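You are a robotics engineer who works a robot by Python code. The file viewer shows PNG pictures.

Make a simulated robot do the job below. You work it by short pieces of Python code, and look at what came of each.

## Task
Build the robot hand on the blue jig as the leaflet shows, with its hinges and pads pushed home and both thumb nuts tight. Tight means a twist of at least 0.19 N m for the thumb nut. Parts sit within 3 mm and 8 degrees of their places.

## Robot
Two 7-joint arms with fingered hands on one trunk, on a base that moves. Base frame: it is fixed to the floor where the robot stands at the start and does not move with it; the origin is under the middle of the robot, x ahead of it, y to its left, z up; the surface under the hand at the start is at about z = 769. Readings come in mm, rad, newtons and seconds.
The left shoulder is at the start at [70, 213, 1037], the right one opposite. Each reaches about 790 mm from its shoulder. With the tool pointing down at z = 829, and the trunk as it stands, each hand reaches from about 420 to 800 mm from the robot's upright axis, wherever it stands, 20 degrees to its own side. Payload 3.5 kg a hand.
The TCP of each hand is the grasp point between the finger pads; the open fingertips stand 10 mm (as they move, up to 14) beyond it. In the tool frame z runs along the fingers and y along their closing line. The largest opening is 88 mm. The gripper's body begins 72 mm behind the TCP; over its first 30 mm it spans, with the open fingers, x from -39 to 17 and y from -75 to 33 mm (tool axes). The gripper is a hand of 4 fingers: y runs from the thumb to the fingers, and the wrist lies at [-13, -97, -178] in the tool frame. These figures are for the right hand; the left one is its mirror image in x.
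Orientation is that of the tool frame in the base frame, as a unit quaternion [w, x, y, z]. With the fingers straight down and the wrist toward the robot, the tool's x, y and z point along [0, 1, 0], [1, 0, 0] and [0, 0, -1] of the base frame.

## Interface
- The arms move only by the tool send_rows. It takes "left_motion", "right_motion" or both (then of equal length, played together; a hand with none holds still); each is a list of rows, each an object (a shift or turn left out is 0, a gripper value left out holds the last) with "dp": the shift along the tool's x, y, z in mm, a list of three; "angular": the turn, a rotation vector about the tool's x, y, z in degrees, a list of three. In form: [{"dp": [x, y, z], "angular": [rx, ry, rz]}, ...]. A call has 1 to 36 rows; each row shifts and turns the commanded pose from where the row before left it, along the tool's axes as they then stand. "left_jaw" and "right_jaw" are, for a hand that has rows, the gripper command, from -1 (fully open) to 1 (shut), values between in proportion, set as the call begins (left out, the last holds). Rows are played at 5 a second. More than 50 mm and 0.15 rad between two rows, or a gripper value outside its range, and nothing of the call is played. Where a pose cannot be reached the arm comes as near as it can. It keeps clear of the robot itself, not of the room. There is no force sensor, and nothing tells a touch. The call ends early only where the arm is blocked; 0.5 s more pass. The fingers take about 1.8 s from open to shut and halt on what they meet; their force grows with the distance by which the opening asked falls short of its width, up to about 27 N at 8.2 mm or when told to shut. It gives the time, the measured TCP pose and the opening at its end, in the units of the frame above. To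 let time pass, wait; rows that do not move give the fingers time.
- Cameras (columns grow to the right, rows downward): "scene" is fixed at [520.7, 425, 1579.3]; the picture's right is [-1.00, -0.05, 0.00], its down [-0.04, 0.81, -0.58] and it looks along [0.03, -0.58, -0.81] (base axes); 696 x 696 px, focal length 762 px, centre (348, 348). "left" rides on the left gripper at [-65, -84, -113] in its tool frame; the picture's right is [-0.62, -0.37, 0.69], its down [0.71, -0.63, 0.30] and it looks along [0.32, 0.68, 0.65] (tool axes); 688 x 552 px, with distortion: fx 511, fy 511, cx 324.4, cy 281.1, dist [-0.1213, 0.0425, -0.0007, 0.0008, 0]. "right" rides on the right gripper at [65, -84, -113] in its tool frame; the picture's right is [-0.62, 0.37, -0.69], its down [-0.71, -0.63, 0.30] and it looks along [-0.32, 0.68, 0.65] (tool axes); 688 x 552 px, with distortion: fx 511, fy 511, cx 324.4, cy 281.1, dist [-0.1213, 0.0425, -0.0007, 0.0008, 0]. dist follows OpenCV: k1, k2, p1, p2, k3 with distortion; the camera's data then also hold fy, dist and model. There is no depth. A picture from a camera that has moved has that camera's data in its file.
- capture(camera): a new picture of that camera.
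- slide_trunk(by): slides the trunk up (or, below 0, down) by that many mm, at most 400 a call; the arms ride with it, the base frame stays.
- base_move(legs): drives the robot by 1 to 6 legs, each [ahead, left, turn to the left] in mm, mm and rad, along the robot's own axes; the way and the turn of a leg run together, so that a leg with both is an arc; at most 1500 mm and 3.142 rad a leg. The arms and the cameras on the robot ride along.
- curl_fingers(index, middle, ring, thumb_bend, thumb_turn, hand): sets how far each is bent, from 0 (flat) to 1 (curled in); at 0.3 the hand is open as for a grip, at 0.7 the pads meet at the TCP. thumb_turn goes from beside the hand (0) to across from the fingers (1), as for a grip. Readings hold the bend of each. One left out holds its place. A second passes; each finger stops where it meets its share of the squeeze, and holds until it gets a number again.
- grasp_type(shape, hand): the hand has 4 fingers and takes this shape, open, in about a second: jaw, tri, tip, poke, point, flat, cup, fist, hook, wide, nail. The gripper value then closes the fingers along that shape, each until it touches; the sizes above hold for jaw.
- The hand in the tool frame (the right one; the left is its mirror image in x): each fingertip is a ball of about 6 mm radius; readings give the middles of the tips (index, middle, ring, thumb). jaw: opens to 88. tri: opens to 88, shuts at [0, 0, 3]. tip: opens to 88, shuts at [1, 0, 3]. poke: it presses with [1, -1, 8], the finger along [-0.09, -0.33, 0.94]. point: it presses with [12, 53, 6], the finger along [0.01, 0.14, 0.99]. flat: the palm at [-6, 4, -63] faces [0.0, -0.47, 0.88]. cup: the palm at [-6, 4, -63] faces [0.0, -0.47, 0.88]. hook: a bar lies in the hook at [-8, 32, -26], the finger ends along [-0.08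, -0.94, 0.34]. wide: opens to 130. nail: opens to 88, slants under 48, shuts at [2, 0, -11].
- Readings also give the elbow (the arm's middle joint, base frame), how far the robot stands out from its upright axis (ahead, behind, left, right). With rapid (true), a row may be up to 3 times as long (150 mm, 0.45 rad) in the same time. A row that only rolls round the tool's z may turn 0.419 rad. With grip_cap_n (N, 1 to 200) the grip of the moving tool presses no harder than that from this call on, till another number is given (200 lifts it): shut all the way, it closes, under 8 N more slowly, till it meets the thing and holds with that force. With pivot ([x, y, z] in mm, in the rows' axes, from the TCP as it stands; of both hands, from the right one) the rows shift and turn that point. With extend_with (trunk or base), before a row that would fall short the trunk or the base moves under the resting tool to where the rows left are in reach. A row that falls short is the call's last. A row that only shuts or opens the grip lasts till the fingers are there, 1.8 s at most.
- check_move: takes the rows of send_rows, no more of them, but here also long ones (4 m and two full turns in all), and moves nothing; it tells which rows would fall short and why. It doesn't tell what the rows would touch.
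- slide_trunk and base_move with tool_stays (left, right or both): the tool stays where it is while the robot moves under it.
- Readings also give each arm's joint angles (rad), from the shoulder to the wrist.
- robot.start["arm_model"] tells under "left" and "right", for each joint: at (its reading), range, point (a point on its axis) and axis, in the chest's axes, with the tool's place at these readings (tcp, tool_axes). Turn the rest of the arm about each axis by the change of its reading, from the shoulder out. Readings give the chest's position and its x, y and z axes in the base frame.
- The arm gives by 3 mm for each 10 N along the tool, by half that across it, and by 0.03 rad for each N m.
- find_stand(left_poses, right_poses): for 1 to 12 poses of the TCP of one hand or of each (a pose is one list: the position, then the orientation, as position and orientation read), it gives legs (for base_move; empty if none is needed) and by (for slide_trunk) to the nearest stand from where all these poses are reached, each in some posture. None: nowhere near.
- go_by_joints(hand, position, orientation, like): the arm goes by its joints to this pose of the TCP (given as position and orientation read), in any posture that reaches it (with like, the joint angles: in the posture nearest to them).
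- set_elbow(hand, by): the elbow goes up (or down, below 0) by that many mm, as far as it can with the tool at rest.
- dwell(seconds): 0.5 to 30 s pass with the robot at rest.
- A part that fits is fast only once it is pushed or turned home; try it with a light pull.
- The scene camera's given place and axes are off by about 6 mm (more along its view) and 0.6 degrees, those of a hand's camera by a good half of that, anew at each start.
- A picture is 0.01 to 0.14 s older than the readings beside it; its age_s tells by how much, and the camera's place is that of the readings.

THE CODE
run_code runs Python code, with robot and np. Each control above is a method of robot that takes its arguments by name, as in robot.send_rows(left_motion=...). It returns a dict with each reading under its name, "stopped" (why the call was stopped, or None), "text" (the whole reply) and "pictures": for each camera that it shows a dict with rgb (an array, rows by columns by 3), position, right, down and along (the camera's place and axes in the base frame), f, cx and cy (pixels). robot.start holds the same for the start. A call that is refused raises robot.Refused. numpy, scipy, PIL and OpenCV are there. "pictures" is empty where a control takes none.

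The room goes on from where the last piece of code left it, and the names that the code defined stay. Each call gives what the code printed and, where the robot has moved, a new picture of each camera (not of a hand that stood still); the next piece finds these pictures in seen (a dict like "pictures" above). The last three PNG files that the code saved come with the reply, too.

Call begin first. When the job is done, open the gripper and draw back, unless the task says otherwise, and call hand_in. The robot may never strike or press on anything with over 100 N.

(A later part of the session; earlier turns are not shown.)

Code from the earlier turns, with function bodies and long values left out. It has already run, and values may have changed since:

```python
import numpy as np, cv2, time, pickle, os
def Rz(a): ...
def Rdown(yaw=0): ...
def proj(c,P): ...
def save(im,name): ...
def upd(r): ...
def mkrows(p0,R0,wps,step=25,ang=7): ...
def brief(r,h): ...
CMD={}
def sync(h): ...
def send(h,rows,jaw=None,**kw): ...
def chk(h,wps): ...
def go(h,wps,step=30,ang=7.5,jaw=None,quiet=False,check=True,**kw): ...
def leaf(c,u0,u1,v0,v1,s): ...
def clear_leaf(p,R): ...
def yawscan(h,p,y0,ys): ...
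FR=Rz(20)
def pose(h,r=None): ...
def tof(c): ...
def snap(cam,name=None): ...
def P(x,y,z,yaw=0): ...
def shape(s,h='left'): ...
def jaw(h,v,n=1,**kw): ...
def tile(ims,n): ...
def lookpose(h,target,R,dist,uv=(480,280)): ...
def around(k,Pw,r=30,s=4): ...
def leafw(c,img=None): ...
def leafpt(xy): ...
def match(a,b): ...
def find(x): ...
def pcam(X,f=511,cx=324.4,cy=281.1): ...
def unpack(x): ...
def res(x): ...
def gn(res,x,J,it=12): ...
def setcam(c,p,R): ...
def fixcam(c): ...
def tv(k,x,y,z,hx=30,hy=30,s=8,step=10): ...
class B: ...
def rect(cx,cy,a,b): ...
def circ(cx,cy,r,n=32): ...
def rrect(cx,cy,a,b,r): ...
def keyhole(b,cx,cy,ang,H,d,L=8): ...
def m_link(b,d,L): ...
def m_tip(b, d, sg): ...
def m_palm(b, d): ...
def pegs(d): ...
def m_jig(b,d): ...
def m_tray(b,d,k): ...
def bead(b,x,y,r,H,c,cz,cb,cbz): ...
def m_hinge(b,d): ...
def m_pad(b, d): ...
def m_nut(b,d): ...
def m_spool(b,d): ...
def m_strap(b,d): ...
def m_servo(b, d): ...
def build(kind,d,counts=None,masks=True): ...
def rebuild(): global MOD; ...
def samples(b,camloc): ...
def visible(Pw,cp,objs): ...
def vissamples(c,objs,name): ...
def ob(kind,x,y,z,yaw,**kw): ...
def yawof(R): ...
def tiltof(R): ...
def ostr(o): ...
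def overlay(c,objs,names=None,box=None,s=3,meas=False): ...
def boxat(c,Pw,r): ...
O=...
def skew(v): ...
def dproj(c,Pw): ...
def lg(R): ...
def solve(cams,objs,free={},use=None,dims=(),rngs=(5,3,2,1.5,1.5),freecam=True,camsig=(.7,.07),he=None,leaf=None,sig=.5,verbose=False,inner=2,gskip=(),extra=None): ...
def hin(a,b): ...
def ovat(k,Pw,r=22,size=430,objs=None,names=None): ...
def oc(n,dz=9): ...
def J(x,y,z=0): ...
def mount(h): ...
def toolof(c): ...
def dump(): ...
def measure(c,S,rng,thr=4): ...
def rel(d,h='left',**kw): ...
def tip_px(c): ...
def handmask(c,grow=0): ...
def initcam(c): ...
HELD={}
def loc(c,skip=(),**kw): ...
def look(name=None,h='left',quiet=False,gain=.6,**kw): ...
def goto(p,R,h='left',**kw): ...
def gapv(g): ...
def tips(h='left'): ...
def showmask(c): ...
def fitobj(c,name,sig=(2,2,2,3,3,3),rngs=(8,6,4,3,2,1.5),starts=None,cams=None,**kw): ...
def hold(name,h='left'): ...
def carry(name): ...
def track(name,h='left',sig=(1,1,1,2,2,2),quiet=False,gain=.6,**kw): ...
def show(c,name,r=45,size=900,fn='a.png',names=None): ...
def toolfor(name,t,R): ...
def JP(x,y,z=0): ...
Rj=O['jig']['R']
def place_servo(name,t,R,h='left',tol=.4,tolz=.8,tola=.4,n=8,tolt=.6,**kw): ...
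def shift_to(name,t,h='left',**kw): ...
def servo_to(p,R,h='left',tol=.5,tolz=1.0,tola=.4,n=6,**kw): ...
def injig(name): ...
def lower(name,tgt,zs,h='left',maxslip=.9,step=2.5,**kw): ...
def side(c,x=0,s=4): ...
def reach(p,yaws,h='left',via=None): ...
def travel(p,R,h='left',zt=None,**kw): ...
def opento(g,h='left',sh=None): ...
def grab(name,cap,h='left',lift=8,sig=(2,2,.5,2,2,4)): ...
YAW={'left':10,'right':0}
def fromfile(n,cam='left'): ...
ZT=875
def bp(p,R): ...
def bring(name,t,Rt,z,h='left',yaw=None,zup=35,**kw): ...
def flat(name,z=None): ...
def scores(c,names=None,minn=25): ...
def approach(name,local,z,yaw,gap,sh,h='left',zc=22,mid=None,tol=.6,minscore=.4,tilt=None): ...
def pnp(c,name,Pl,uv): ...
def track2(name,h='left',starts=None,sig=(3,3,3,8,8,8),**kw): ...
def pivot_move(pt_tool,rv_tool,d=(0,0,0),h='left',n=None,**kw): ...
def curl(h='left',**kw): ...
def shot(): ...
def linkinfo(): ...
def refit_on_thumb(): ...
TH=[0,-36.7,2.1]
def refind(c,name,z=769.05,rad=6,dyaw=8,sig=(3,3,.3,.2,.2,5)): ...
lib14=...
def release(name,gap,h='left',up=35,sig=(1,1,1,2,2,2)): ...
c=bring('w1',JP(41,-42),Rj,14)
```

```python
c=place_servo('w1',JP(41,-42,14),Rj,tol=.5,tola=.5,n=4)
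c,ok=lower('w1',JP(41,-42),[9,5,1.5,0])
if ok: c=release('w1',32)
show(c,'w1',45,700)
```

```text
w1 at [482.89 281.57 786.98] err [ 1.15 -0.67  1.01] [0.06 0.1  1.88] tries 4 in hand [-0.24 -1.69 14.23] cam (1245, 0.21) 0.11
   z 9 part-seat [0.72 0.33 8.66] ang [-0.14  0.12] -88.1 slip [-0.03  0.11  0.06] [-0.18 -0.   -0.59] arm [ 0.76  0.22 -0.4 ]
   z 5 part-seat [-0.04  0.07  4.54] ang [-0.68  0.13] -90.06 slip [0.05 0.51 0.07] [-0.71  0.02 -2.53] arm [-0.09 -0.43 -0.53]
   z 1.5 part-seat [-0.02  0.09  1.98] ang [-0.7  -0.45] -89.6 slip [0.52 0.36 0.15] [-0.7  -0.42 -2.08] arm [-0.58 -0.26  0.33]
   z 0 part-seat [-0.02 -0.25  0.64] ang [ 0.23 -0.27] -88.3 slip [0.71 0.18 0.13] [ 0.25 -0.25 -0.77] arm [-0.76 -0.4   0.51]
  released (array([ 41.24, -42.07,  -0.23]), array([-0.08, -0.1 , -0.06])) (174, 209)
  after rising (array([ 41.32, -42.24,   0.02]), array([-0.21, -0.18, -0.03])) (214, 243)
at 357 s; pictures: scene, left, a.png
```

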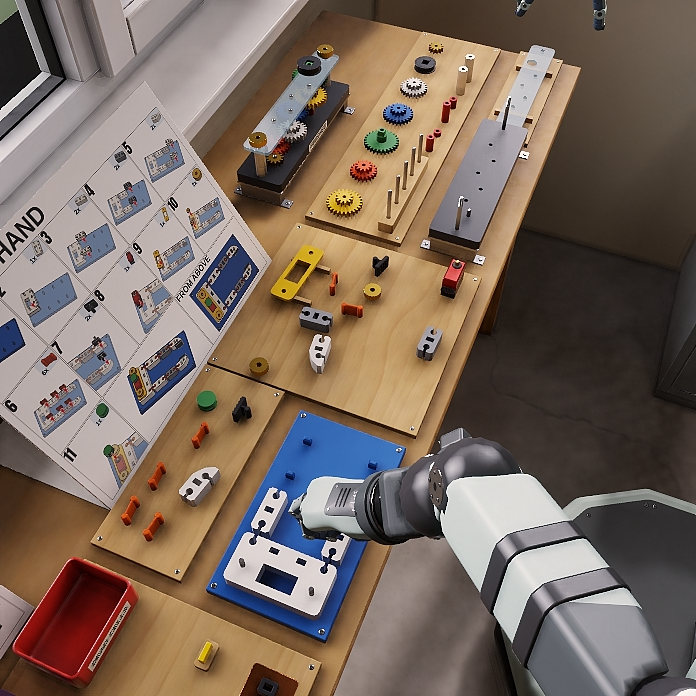

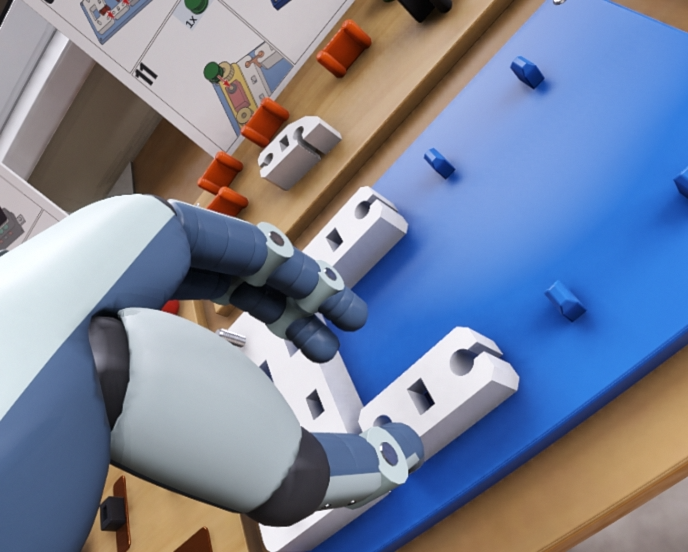

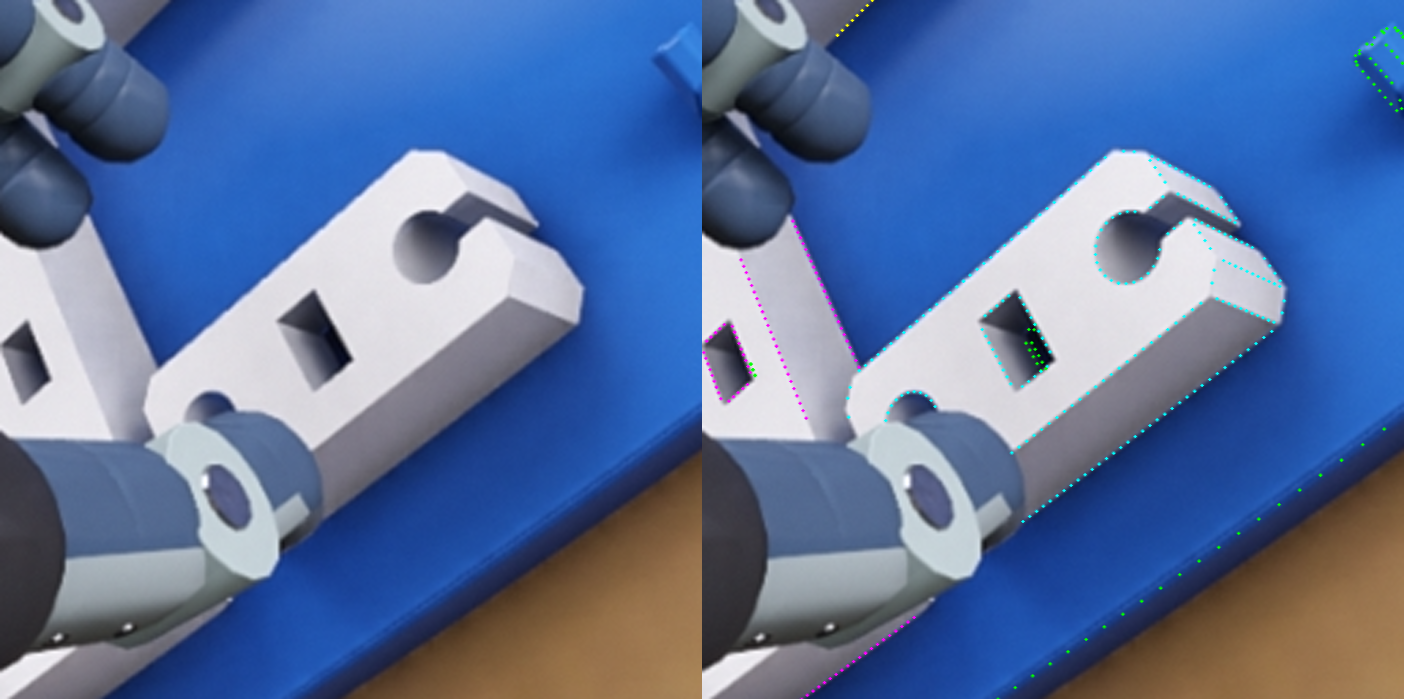

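```python
flat('w1',O['jig']['t'][2]); dump()
c=approach('g2',(0,0),783,yawof(O['g2']['R'])-90,32,'tri')
c=grab('g2',14)
c=bring('g2',JP(94,-42),Rj@Rz(180),14,tol=.5,tola=.6,n=6)
show(c,'g2',50,700)
```

```text
tips [[-7.6, 22.5, 4.8], [7.7, 21.6, 3.1], [20.6, -6.2, -47.1], [-0.2, -23.0, 1.4]] gap 31.1
  scores {'jig': 0.74, 'g1': 0.88, 'g2': 0.92, 'h5': 0.71, 'h6': 0.62, 'p2': 0.79, 'n2': 0.83, 'strap': 0.93, 'servo': 0.71, 'trayB': 0.93}
  at [481.22 -14.32 805.35] err [-0.47 -0.25  0.35] [ 0.14 -0.13 -0.08] tries 2 n (1448, 0.15)
  at [481.96 -14.49 783.32] err [ 0.28 -0.42  0.32] [ 0.13 -0.15 -0.11] tries 2 n (1272, 0.17)
  gap 17.4 [[-7.4, 12.3, 2.7], [6.9, 13.5, 2.7], [20.9, -5.7, -47.8], [-0.4, -16.7, 2.2]]
   g2 [480.02 -13.72 769.04] yaw 86.00 tilt [1.   0.45] | in hand [ 0.62 -2.04 14.3 ] slip [-1.24  0.35 -0.03] [ 1.    0.48 -2.48] | fit (152, 0.14) (129, 167) cam (1119, 0.17) t-c [ 1.53  0.11 -0.26]
   g2 [479.23 -13.75 777.78] yaw 85.97 tilt [2.04 0.44] | in hand [ 0.79 -2.11 14.26] slip [-0.06  0.17  0.04] [ 1.03 -0.02 -0.02] | fit (158, 0.17) (125, 166) cam (1140, 0.16) t-c [ 0.8  -0.09  0.43]
   g2 [482.12 229.86 820.64] yaw 90.37 tilt [0.09 1.12] | in hand [ 1.23 -1.96 14.15] slip [0.13 0.45 0.09] [ 0.12  1.1  -0.2 ] | fit (158, 0.14) (130, 164) cam (1461, 0.17) t-c [ 0.77  0.17 -0.29]
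   g2 at [482.1  229.15 785.9 ] err [-0.19 -0.08 -0.08] [-0.17  0.07 -0.03] tries 6 in hand [ 0.03 -2.62 14.17] cam (1216, 0.21) 0.1
at 401 s; pictures: scene, left, a.png
```

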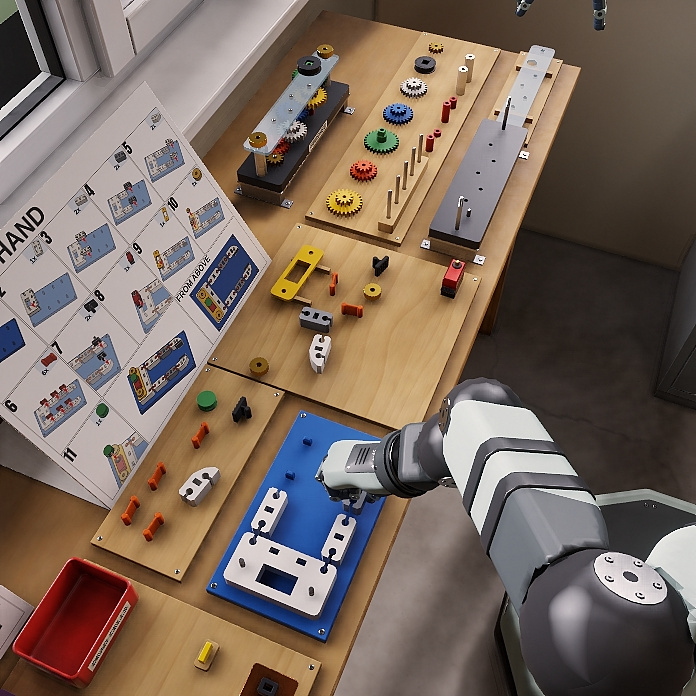

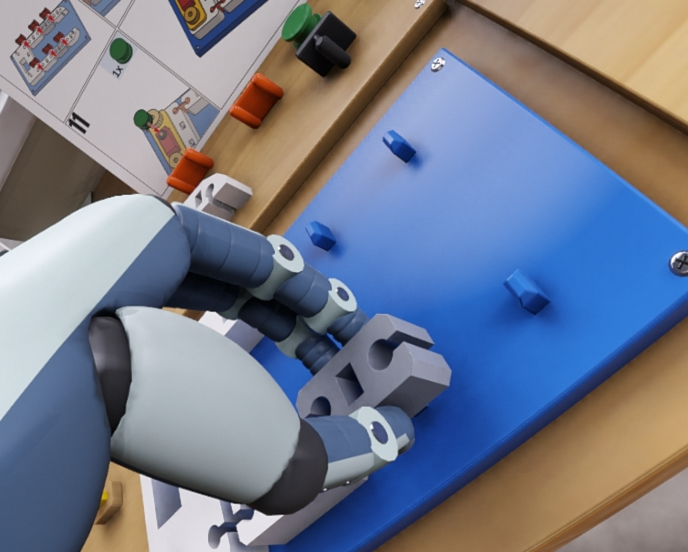

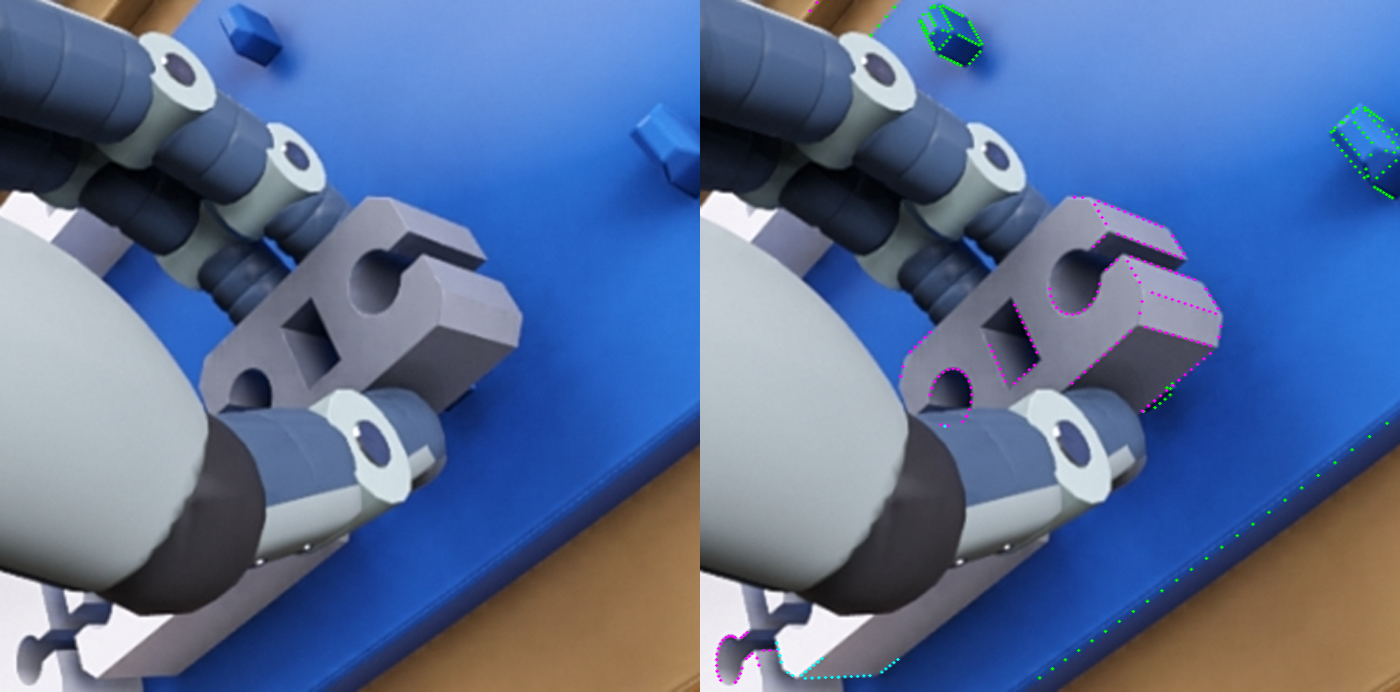

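```python
c,ok=lower('g2',JP(94,-42),[9,5,1.5,0])
if ok:
    c=release('g2',32); flat('g2',O['jig']['t'][2]); dump()
    c=approach('g1',(0,0),783,yawof(O['g1']['R'])-90,30,'tri')
    show(c,'g1',45,700)
```

```text
z 9 part-seat [ 0.15 -0.69  8.88] ang [-0.13  0.09] 90.56 slip [-0.02  0.    0.01] [0.04 0.02 0.01] arm [ 0.16 -0.69 -0.13]
   z 5 part-seat [0.52 0.11 4.19] ang [0.92 0.35] 91.94 slip [-0.27  0.41  0.09] [1.09 0.31 1.39] arm [ 0.79 -0.3  -0.9 ]
   z 1.5 part-seat [-0.08  0.21  1.4 ] ang [1.96 0.01] 90.51 slip [0.02 1.09 0.01] [ 2.12 -0.01 -0.05] arm [-0.11 -0.88 -0.11]
   z 0 part-seat [-0.01  0.29 -0.21] ang [0.24 0.12] 90.51 slip [ 0.07  0.58 -0.03] [ 0.44  0.09 -0.05] arm [-0.1  -0.29 -0.18]
  released (array([ 93.81, -42.1 ,  -0.13]), array([ -0.06,   0.14, 179.87])) (162, 209)
  after rising (array([ 93.86, -42.25,   0.01]), array([  0.07,   0.34, 179.91])) (182, 225)
  tips [[-6.7, 20.4, 3.6], [8.4, 21.7, 2.8], [21.9, -5.8, -47.5], [-0.5, -23.0, 2.7]] gap 30.4
  scores {'tipN': 0.94, 'g1': 0.93, 'h5': 0.62, 'h6': 0.63, 'p2': 0.64, 'n2': 0.78, 'strap': 0.92, 'trayB': 0.93}
  at [634.99   7.32 805.86] err [ 0.48 -0.12  0.86] [0.16 0.36 0.2 ] tries 2 n (979, 0.22)
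  at [635.07   7.6  782.79] err [ 0.55  0.17 -0.21] [0.09 0.35 0.19] tries 3 n (860, 0.25)
at 439 s; pictures: scene, left, a.png
```

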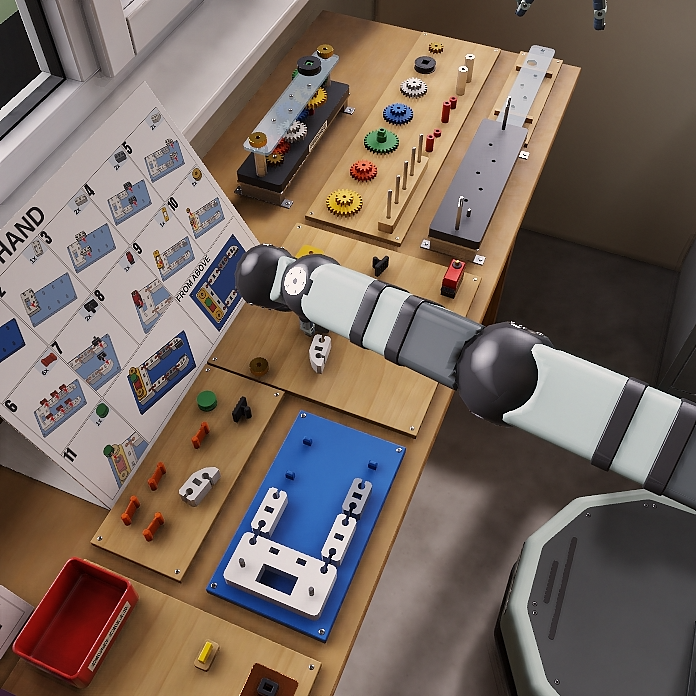

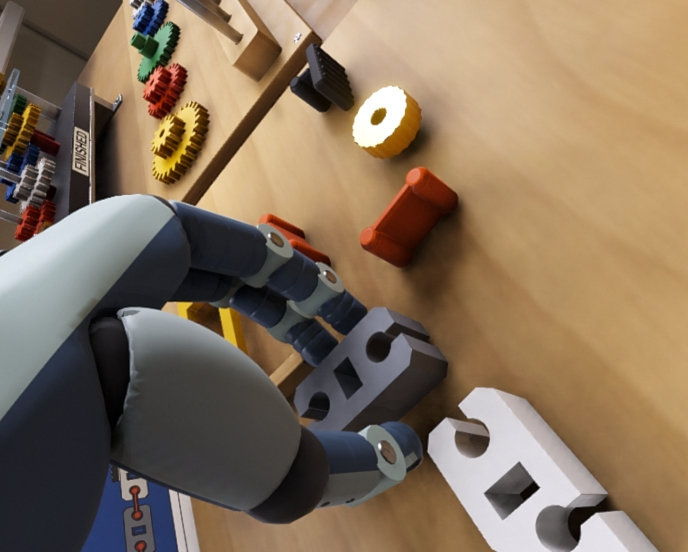

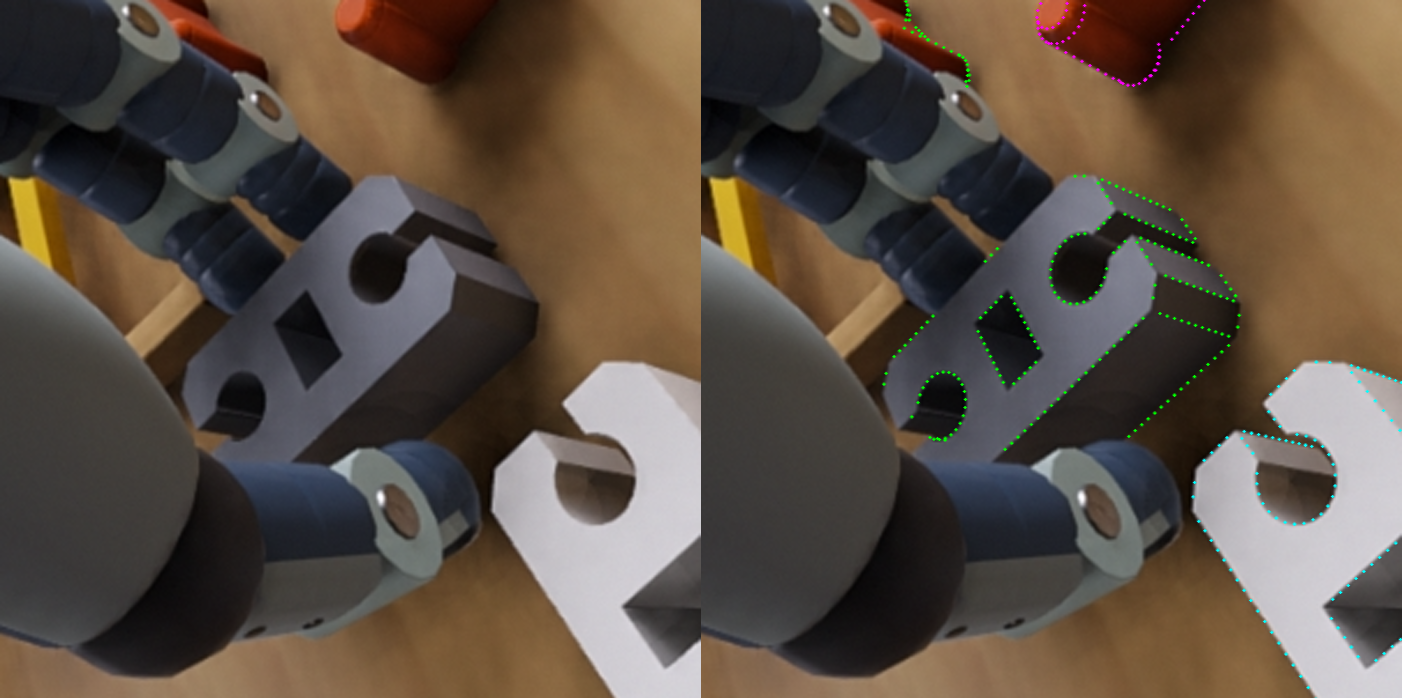

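```python
c=grab('g1',10)
c=bring('g1',JP(94,42),Rj@Rz(180),14,tol=.5,tola=.7,n=6)
e=O['g1']['t']-JP(94,42,14)
if np.hypot(*e[:2])<1:
    c,ok=lower('g1',JP(94,42),[9,5,1.5,0])
    if ok: c=release('g1',32); flat('g1',O['jig']['t'][2]); dump()
show(c,'g1',45,700)
```

```text
gap 18.4 [[-7.5, 13.4, 2.0], [6.9, 13.7, 3.7], [20.8, -5.6, -51.1], [-0.2, -15.9, 2.1]]
   g1 [634.57   8.52 769.21] yaw 4.61 tilt [ 0.52 -0.14] | in hand [-0.3  -0.84 13.5 ] slip [-0.    0.02  0.2 ] [ 0.52 -0.18  0.22] | fit (136, 0.12) (117, 171) cam (828, 0.31) t-c [ 1.36  2.37 -0.12]
   g1 [634.76   8.74 776.45] yaw 4.56 tilt [ 0.52 -0.18] | in hand [-0.33 -0.89 13.41] slip [-0.03  0.06  0.09] [ 0.02 -0.03 -0.  ] | fit (136, 0.12) (113, 169) cam (737, 0.31) t-c [ 1.58  2.54 -0.97]
   g1 [564.35 229.41 819.2 ] yaw 90.21 tilt [ 0.18 -0.16] | in hand [-0.14 -0.76 13.68] slip [ 0.14  0.19 -0.27] [ 0.08  0.05 -0.07] | fit (159, 0.15) (131, 170) cam (1136, 0.21) t-c [-0.66  1.53 -2.11]
   g1 at [566.23 230.25 786.31] err [-0.06  0.14  0.33] [-0.1   0.17  0.13] tries 3 in hand [-0.5  -1.12 13.76] cam (989, 0.27) 0.1
   z 9 part-seat [0.16 0.44 8.97] ang [-0.35  0.08] 92.39 slip [-0.   -0.11  0.02] [-0.2  -0.13  1.66] arm [ 0.18  0.56 -0.06]
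   z 5 part-seat [0.37 0.07 5.87] ang [-3.1  -0.05] 91.21 slip [ 0.01 -0.55  0.03] [-2.91 -0.28  0.52] arm [0.38 0.64 0.84]
   z 1.5 part-seat [ 0.1  -0.08  2.65] ang [-2.2  -0.07] 91.13 slip [-0.01 -0.32  0.05] [-2.05 -0.26  0.41] arm [0.12 0.25 1.1 ]
   z 0 part-seat [0.51 0.08 2.34] ang [-1.89 -0.87] 90.75 slip [-0.23 -0.47  0.23] [-1.63 -1.13  0.08] arm [0.75 0.59 2.11]
   LAGS
at 468 s; pictures: scene, left, a.png
```

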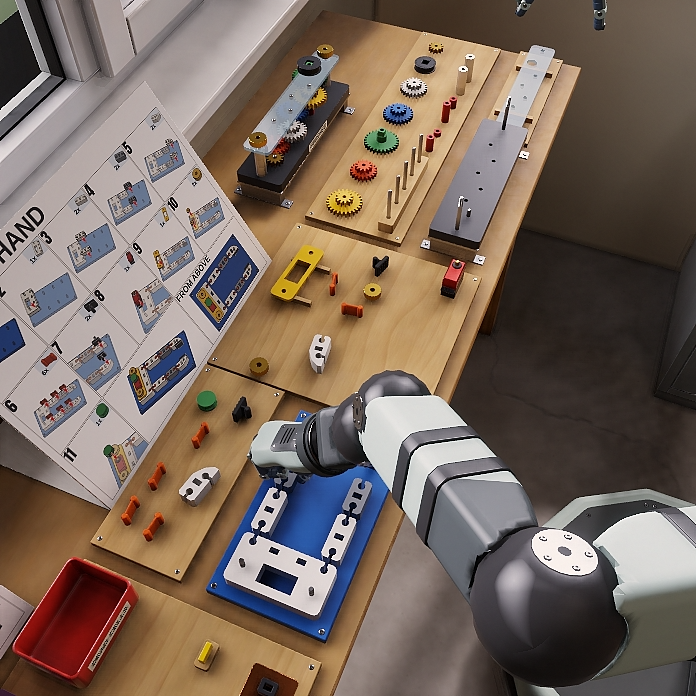

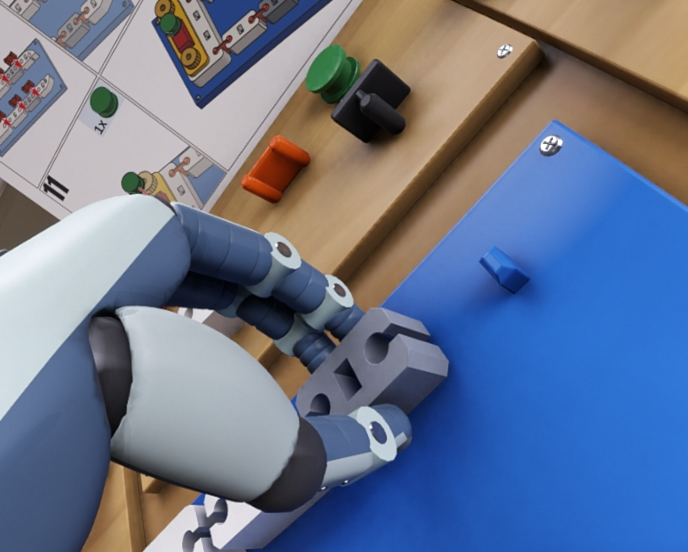

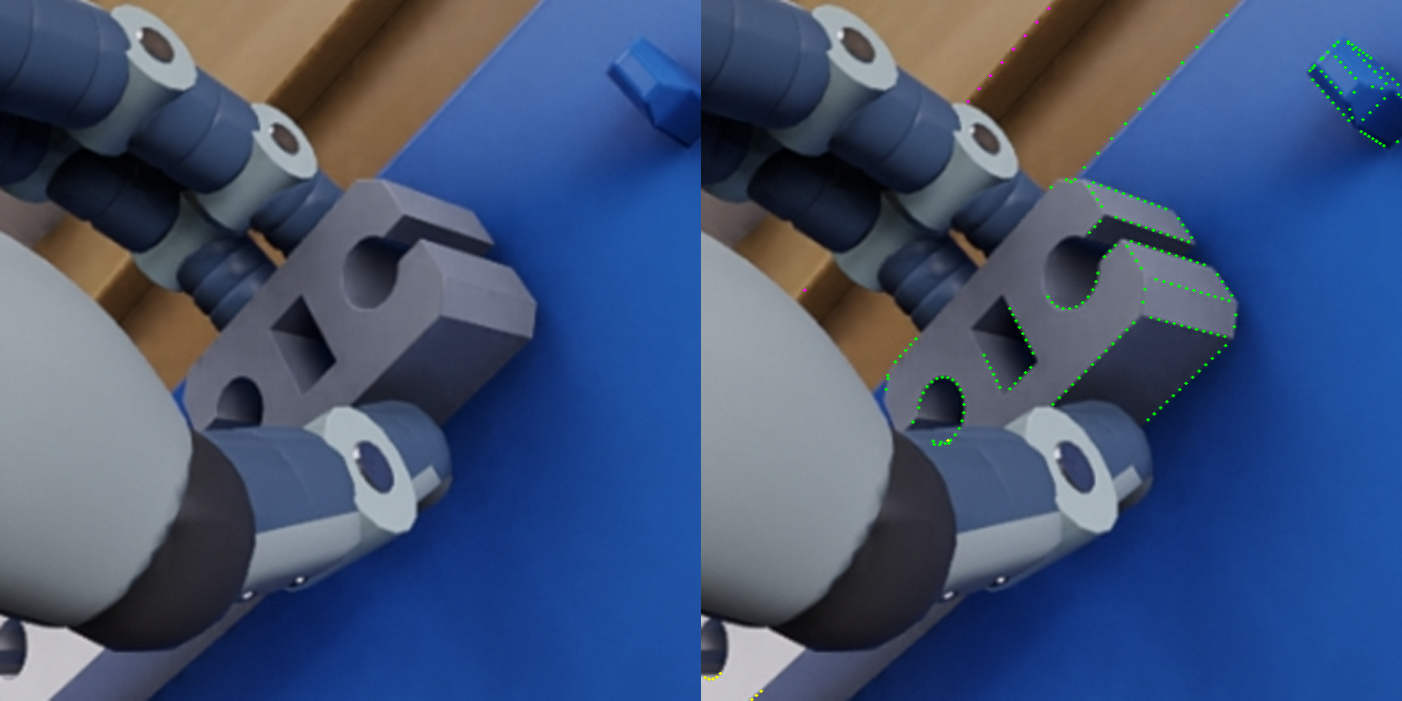

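```python
rel((-.6,-.6,0)); c=track('g1',gain=0)
if O['g1']['t'][2]-JP(0,0)[2]>1: rel((0,0,-.8)); c=track('g1',gain=0)
opento(32); del HELD['g1']; c=look(skip=['g1'],gain=0); O['g1'].update(t=JP(94,42,.3),R=Rj@Rz(180)); out=fitobj(c,'g1',(1,1,2,2,2,2)); print(injig('g1'),out['score'])
rel((0,0,30),step=6); c=look(skip=['g1']); out=fitobj(c,'g1',(1,1,1,2,2,2)); print(injig('g1'),out['score'])
show(c,'g1',45,700)
```

```text
g1 [566.48 230.22 773.5 ] yaw 91.80 tilt [-0.34 -0.96] | in hand [-0.55 -1.34 13.54] slip [ 0.    0.41 -0.01] [ 1.48 -0.05  1.06] | fit (146, 0.12) (123, 169) cam (836, 0.28) t-c [ 1.35  2.36 -0.85]
   g1 [566.4  230.15 772.58] yaw 90.49 tilt [-1.7  -0.45] | in hand [-0.65 -1.23 13.49] slip [ 0.11 -0.1   0.05] [-1.32  0.49 -1.34] | fit (149, 0.13) (123, 171) cam (862, 0.27) t-c [ 1.16  2.4  -1.03]
  true [567.09 231.22 785.82] true-cmd [ 0.87  2.97 -1.3  -0.23  0.25  0.24] n (809, 0.26) sd 0.11
(array([93.87, 41.98, -0.15]), array([  -0.  ,   -0.39, -179.59])) (161, 209)
  true [566.7  229.78 816.47] true-cmd [ 0.48  1.53 -0.65 -0.23  0.21  0.24] n (973, 0.26) sd 0.14
(array([93.94, 41.84,  0.01]), array([  -0.06,   -0.32, -179.59])) (185, 229)
at 479 s; pictures: scene, left, a.png
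```

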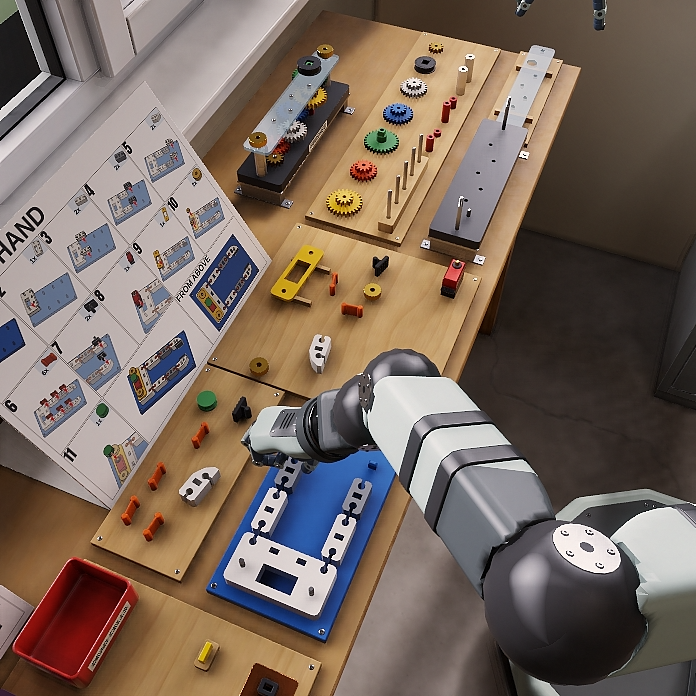

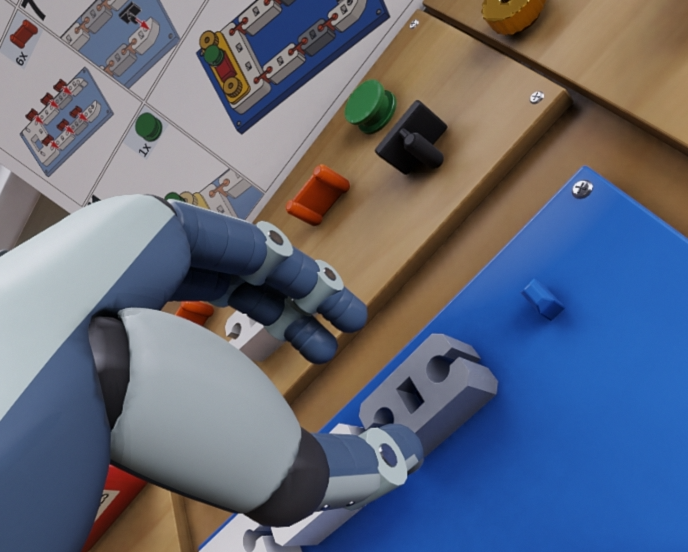

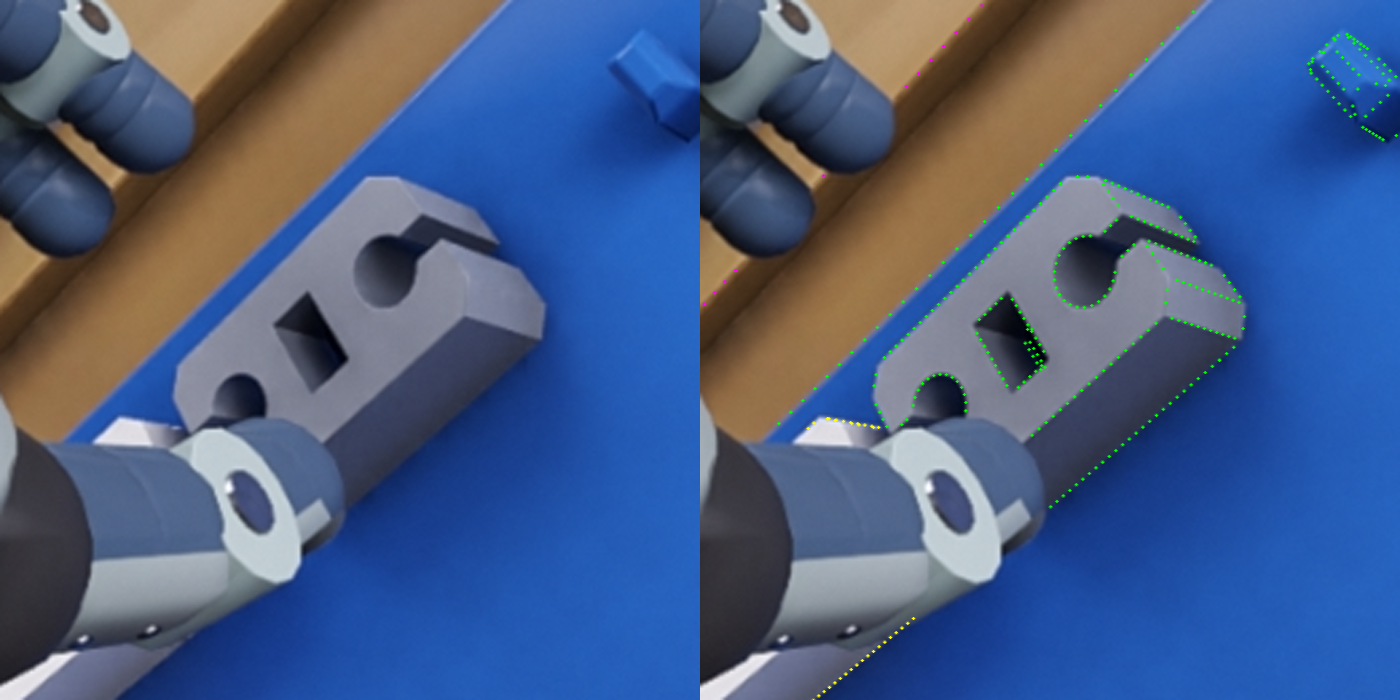

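```python
flat('g1',O['jig']['t'][2]); dump()
c=approach('tipF',(-5.5,0),783,yawof(O['tipF']['R'])+90,32,'tri')
c=grab('tipF',10)
c=bring('tipF',JP(143,42),Rj,14,tol=.5,tola=.8,n=6)
show(c,'tipF',45,700)
```

```text
tips [[-8.1, 21.4, 3.0], [8.2, 21.4, 4.4], [21.5, -6.1, -46.2], [-0.5, -23.5, 2.1]] gap 32.0
  scores {'tipF': 0.93, 'h4': 0.57, 'h3': 0.62, 'h2': 0.55, 'p1': 0.65, 'spool': 0.78, 'trayA': 0.82}
  at [659.9  289.73 805.11] err [0.12 0.06 0.11] [0.   0.   0.08] tries 5 n (774, 0.27)
  at [659.6  289.59 782.29] err [-0.18 -0.08 -0.71] [-0.03 -0.02  0.08] tries 3 n (632, 0.28)
  gap 17.5 [[-7.1, 13.5, 2.8], [7.4, 13.3, 3.0], [21.6, -6.2, -47.6], [0.3, -16.7, 1.3]]
   tipF [657.54 284.32 769.5 ] yaw -96.22 tilt [0.9 0.5] | in hand [-5.37 -1.41 13.  ] slip [-0.47  0.32  0.2 ] [0.93 0.49 2.94] | fit (176, 0.15) (145, 187) cam (510, 0.39) t-c [ 1.33  0.8  -1.21]
   tipF [656.7  284.58 776.88] yaw -97.43 tilt [0.61 0.66] | in hand [-5.27 -1.74 12.86] slip [-0.31  0.15  0.14] [-0.31  0.23 -1.23] | fit (182, 0.13) (154, 188) cam (483, 0.37) t-c [ 0.78  0.9  -1.97]
   tipF [568.63 181.49 822.84] yaw -89.89 tilt [-0.01  0.5 ] | in hand [-5.41 -1.91 12.68] slip [-0.17 -0.14  0.18] [-0.18  0.17 -0.23] | fit (178, 0.12) (156, 185) cam (1266, 0.17) t-c [3.09 1.37 0.05]
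   tipF at [566.83 181.25 786.33] err [0.03 0.14 0.35] [ 0.1  -0.1  -0.15] tries 4 in hand [-5.28 -2.01 12.76] cam (1127, 0.25) 0.09
at 521 s; pictures: scene, left, a.png
```

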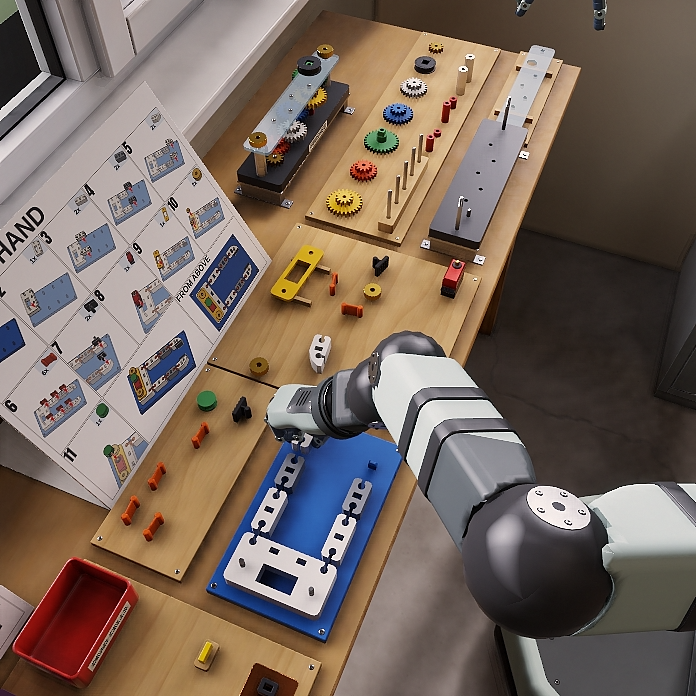

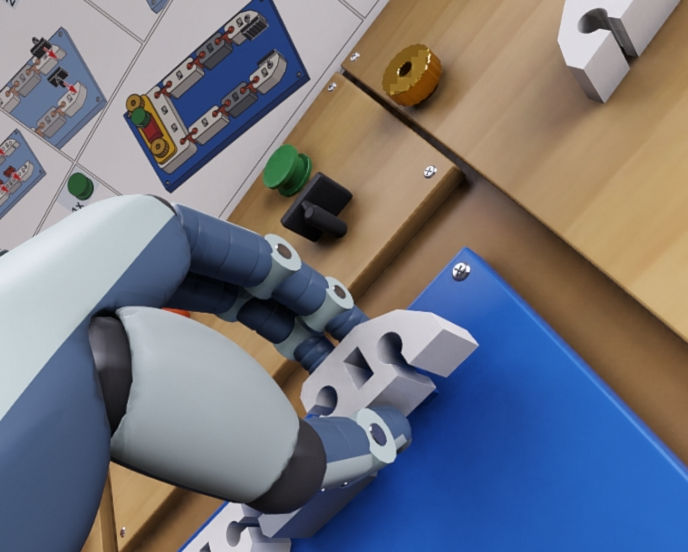

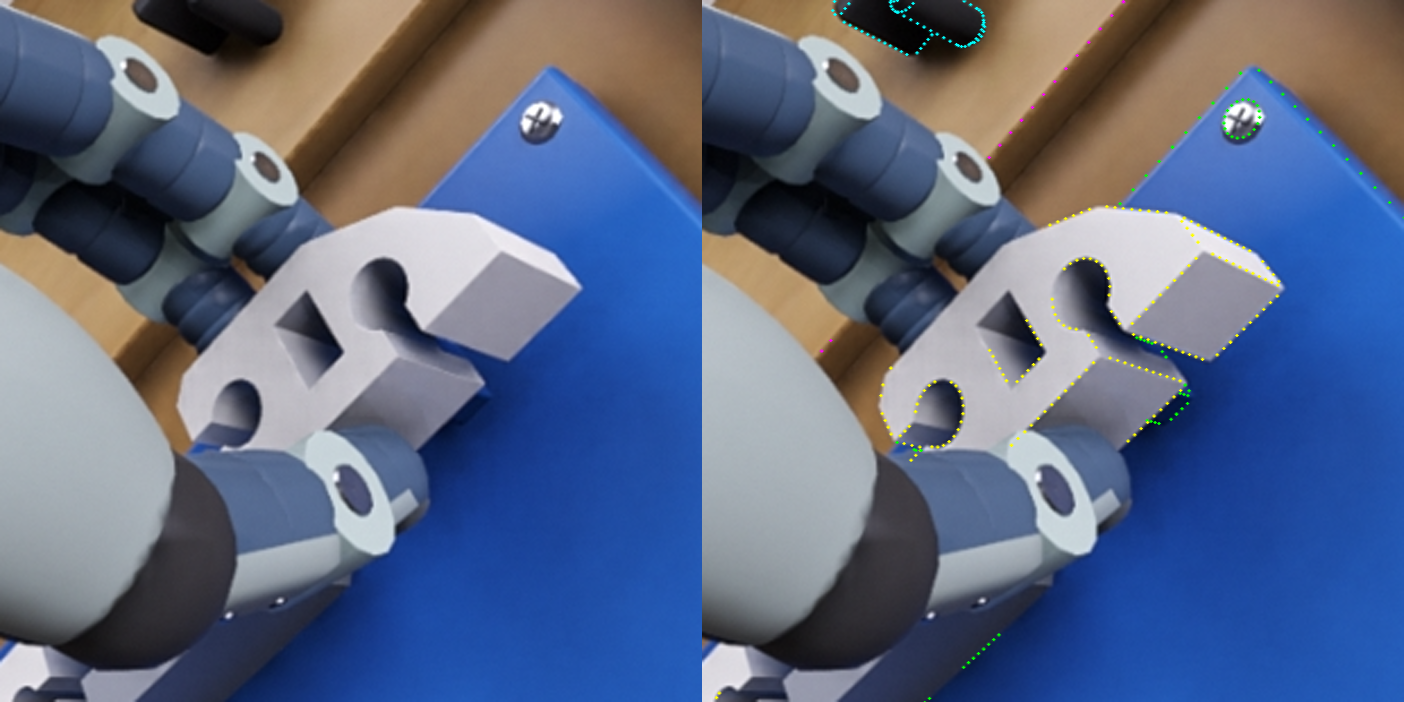

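```python
c,ok=lower('tipF',JP(143,42),[9,5,1.5,0])
if ok:
    c=release('tipF',32); flat('tipF',O['jig']['t'][2]); dump()
    c=approach('tipN',(-5.5,0),783,yawof(O['tipN']['R'])-90,32,'tri')
    show(c,'tipN',45,700)
    p0=CMD['left'][0]; up=np.r_[p0[:2],ZT]; q=JP(137.5,-42,14); qu=np.r_[q[:2],ZT]
    for y in (180.6,-179.4):
        wps=[(up,Rdown(8)),(qu,Rdown(8))]+[(qu,Rdown(8+(y-8)*i/4)) for i in (1,2,3,4)]+[(q,Rdown(y))]
        print(y,chk('left',wps)[:400])
```

```text
z 9 part-seat [-0.1  -0.07  8.43] ang [-1.61 -0.19] -90.77 slip [ 0.02 -0.35  0.21] [-1.81 -0.06 -1.32] arm [-0.14  0.26 -0.76]
   z 5 part-seat [-0.18 -0.15  4.75] ang [-0.56 -0.35] -89.12 slip [ 0.18 -0.43  0.02] [-0.75 -0.2   0.35] arm [-0.37  0.26 -0.27]
   z 1.5 part-seat [-0.12 -0.27  1.76] ang [-2.32 -0.05] -90.04 slip [ 0.19 -0.54  0.3 ] [-2.46  0.09 -0.58] arm [-0.33  0.27 -0.03]
   z 0 part-seat [-0.18 -0.15  0.12] ang [-0.32  0.04] -90.14 slip [ 0.09 -0.43  0.21] [-0.48  0.17 -0.69] arm [-0.29  0.27 -0.08]
  released (array([143.1 ,  41.82,   0.01]), array([-0.16, -0.1 , -0.04])) (182, 218)
  after rising (array([143.03,  41.71,   0.26]), array([-0.26, -0.08, -0.04])) (211, 235)
  tips [[-8.0, 22.3, 3.5], [7.1, 22.1, 2.8], [21.1, -5.8, -45.7], [-0.4, -23.3, 1.3]] gap 32.0
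  scores {'tipN': 0.88, 'h5': 0.58, 'h6': 0.71, 'h1': 0.53, 'n1': 0.72, 'strap': 0.94, 'trayB': 0.96}
  at [609.58  51.19 804.02] err [-0.32 -0.3  -0.98] [0.01 0.06 0.1 ] tries 1 n (742, 0.16)
  at [610.25  51.95 783.79] err [0.36 0.46 0.79] [-0.01  0.05  0.11] tries 4 n (595, 0.2)
180.6 left hand would fall short: row 25, 26, 27, 28, 29, 30, 31, 32 (row 25: the arm would meet the robot's body; short by 0.0 mm and 0.07 rad; another posture of the arm reaches the last pose; with extend_with the robot looks for a place from which the rows are in reach)
left fingertips at the last pose, as now bent (base frame): [[501.0, 24.0, 781.0], [496.0, 10.0, 782.0], [518.0, -12.0, 831.0], [541
-179.4 every row is in reach
left fingertips at the last pose, as now bent (base frame): [[501.0, 24.0, 781.0], [496.0, 10.0, 782.0], [518.0, -12.0, 831.0], [541.0, 2.0, 783.0]]
at 556 s; pictures: scene, left, a.png
```

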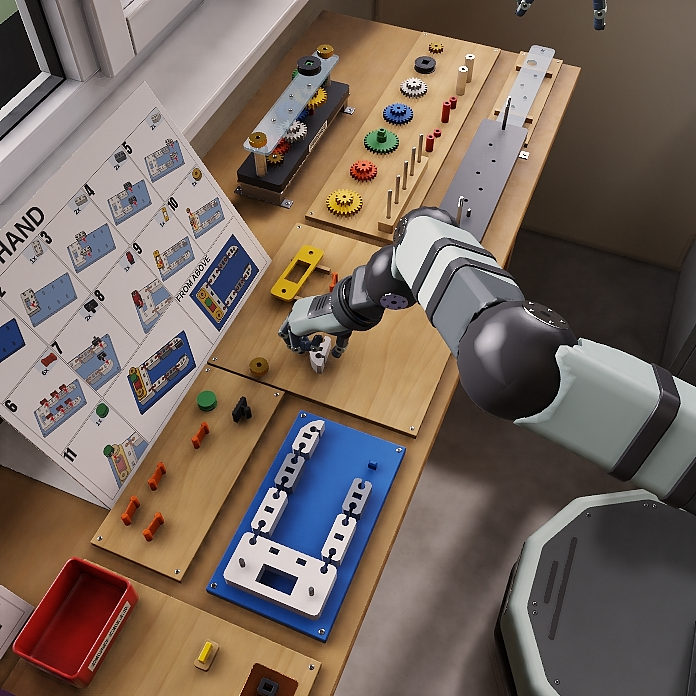

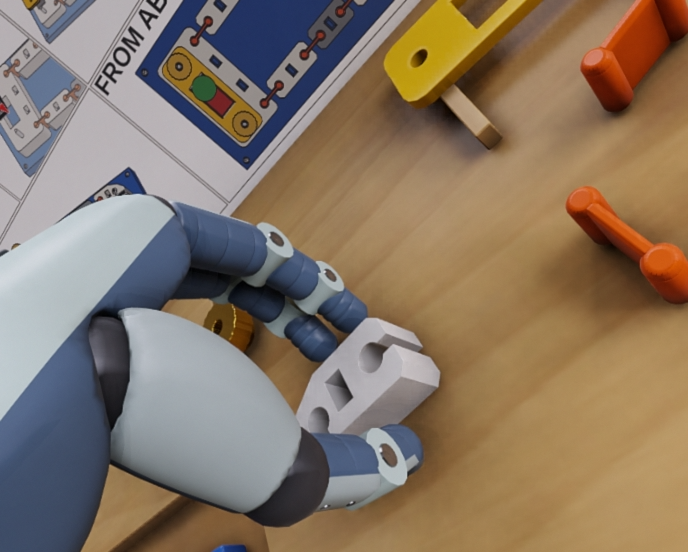

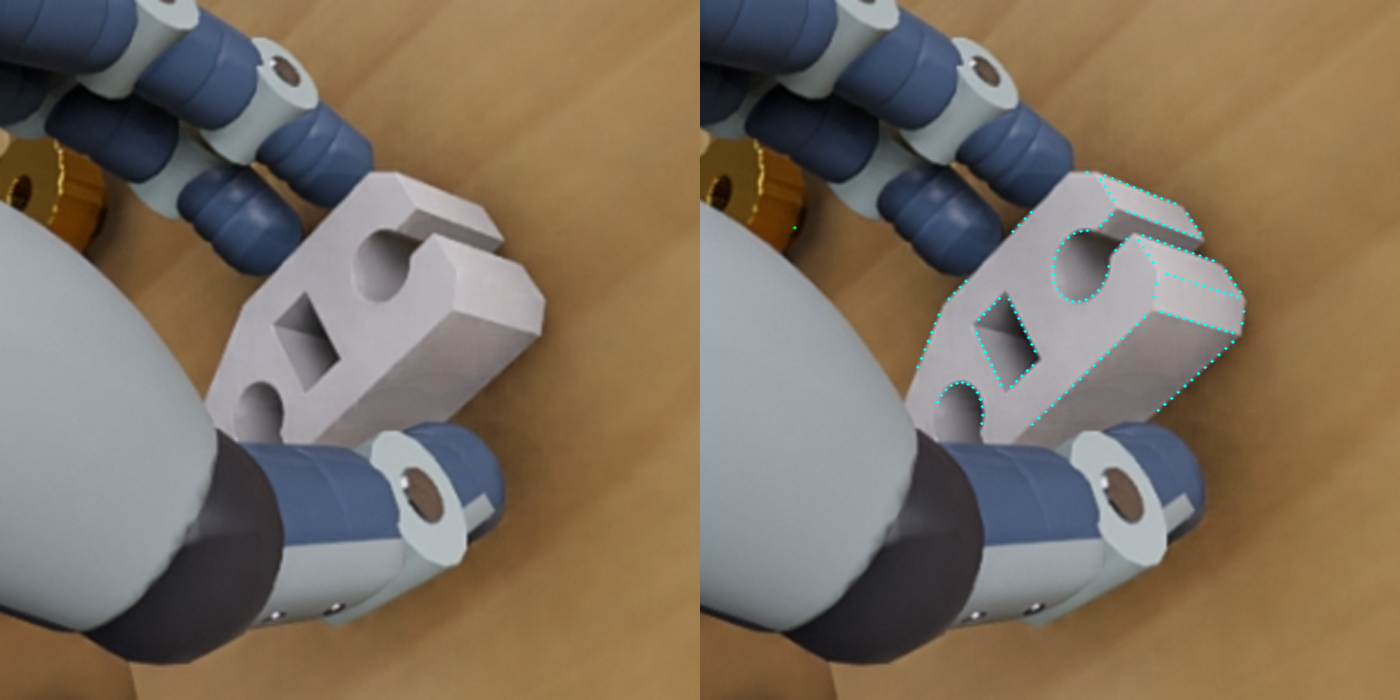

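```python
c=grab('tipN',10)
q=JP(137.5,-42,14); q[2]=ZT
travel(q,Rdown(8),yaw=8)
for y in (-40,-85,-130,-179.4):
    r=go('left',(q,Rdown(y)),ang=5); YAW['left']=y; print(r['left_joint angles'],FR@np.array(r['left_elbow']))
c=track('tipN',gain=1)
c=bring('tipN',JP(143,-42),Rj,14,yaw=-179.4,tol=.5,tola=.8,n=6)
save(overlay(showmask(c),O,s=2),'a.png')
```

```text
gap 18.1 [[-6.7, 13.4, 3.3], [7.1, 12.8, 3.5], [21.1, -5.8, -45.7], [0.5, -20.1, 3.0]]
   tipN [607.42  56.75 769.37] yaw 92.55 tilt [0.34 1.53] | in hand [ 5.2  -1.94 14.73] slip [-1.06  0.38 -0.06] [ 0.29  1.56 -5.41] | fit (146, 0.18) (122, 163) cam (464, 0.19) t-c [ 2.35  2.02 -0.53]
   tipN [606.62  56.45 776.4 ] yaw 91.57 tilt [1.59 1.69] | in hand [ 5.32 -2.21 14.8 ] slip [-0.28  0.08 -0.07] [ 1.2   0.19 -1.  ] | fit (142, 0.18) (119, 153) cam (482, 0.16) t-c [ 1.83  1.63 -1.45]
left t 569.4 p [484.13 186.74 875.2 ] err [1.38 1.   0.2 ] aerr [-0.1   0.35  0.27] gap 15.6 stop None
[2.203, 0.953, 1.026, 2.026, 0.789, -0.082, -1.159] [ 227.28  442.74 1136.7 ]
left t 572.3 p [485.94 185.27 874.1 ] err [ 3.19 -0.46 -0.9 ] aerr [-0.14  0.09  0.18] gap 15.6 stop None
[2.152, 0.82, 0.948, 1.688, 0.705, -0.71, -1.943] [ 254.94  419.07 1142.9 ]
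left t 575.4 p [484.42 186.53 874.8 ] err [ 1.67  0.79 -0.2 ] aerr [-0.19  0.27  0.1 ] gap 13.8 stop None
[2.19, 0.394, 0.581, 1.337, 0.581, -1.332, -2.627] [ 306.71  316.91 1178.  ]
left t 578.6 p [486.14 185.88 875.7 ] err [3.4  0.14 0.7 ] aerr [-0.06  0.32  0.18] gap 13.8 stop None
[2.182, 0.009, 0.084, 1.182, -0.424, -1.66, -2.649] [ 325.29  215.56 1181.  ]
   tipN [487.8  181.93 859.21] yaw -94.76 tilt [-0.84 -0.71] | in hand [ 5.11 -2.64 15.25] slip [ 0.42  0.22 -0.46] [1.05 0.41 1.  ] | fit (134, 0.15) (116, 154) cam (645, 0.16) t-c [ 2.45  1.29 -0.53]
   tipN [481.45 181.54 820.98] yaw -89.14 tilt [ 0.35 -0.25] | in hand [ 4.95 -2.89 15.22] slip [0.24 0.18 0.03] [ 0.28 -0.03  0.52] | fit (139, 0.16) (113, 149) cam (578, 0.21) t-c [ 0.82  2.41 -0.56]
   tipN at [482.62 179.24 786.06] err [-0.18 -1.    0.08] [-0.95  0.24  1.18] tries 6 in hand [ 4.82 -2.95 15.01] cam (382, 0.27) 0.16
at 593 s; pictures: scene, left, a.png
```

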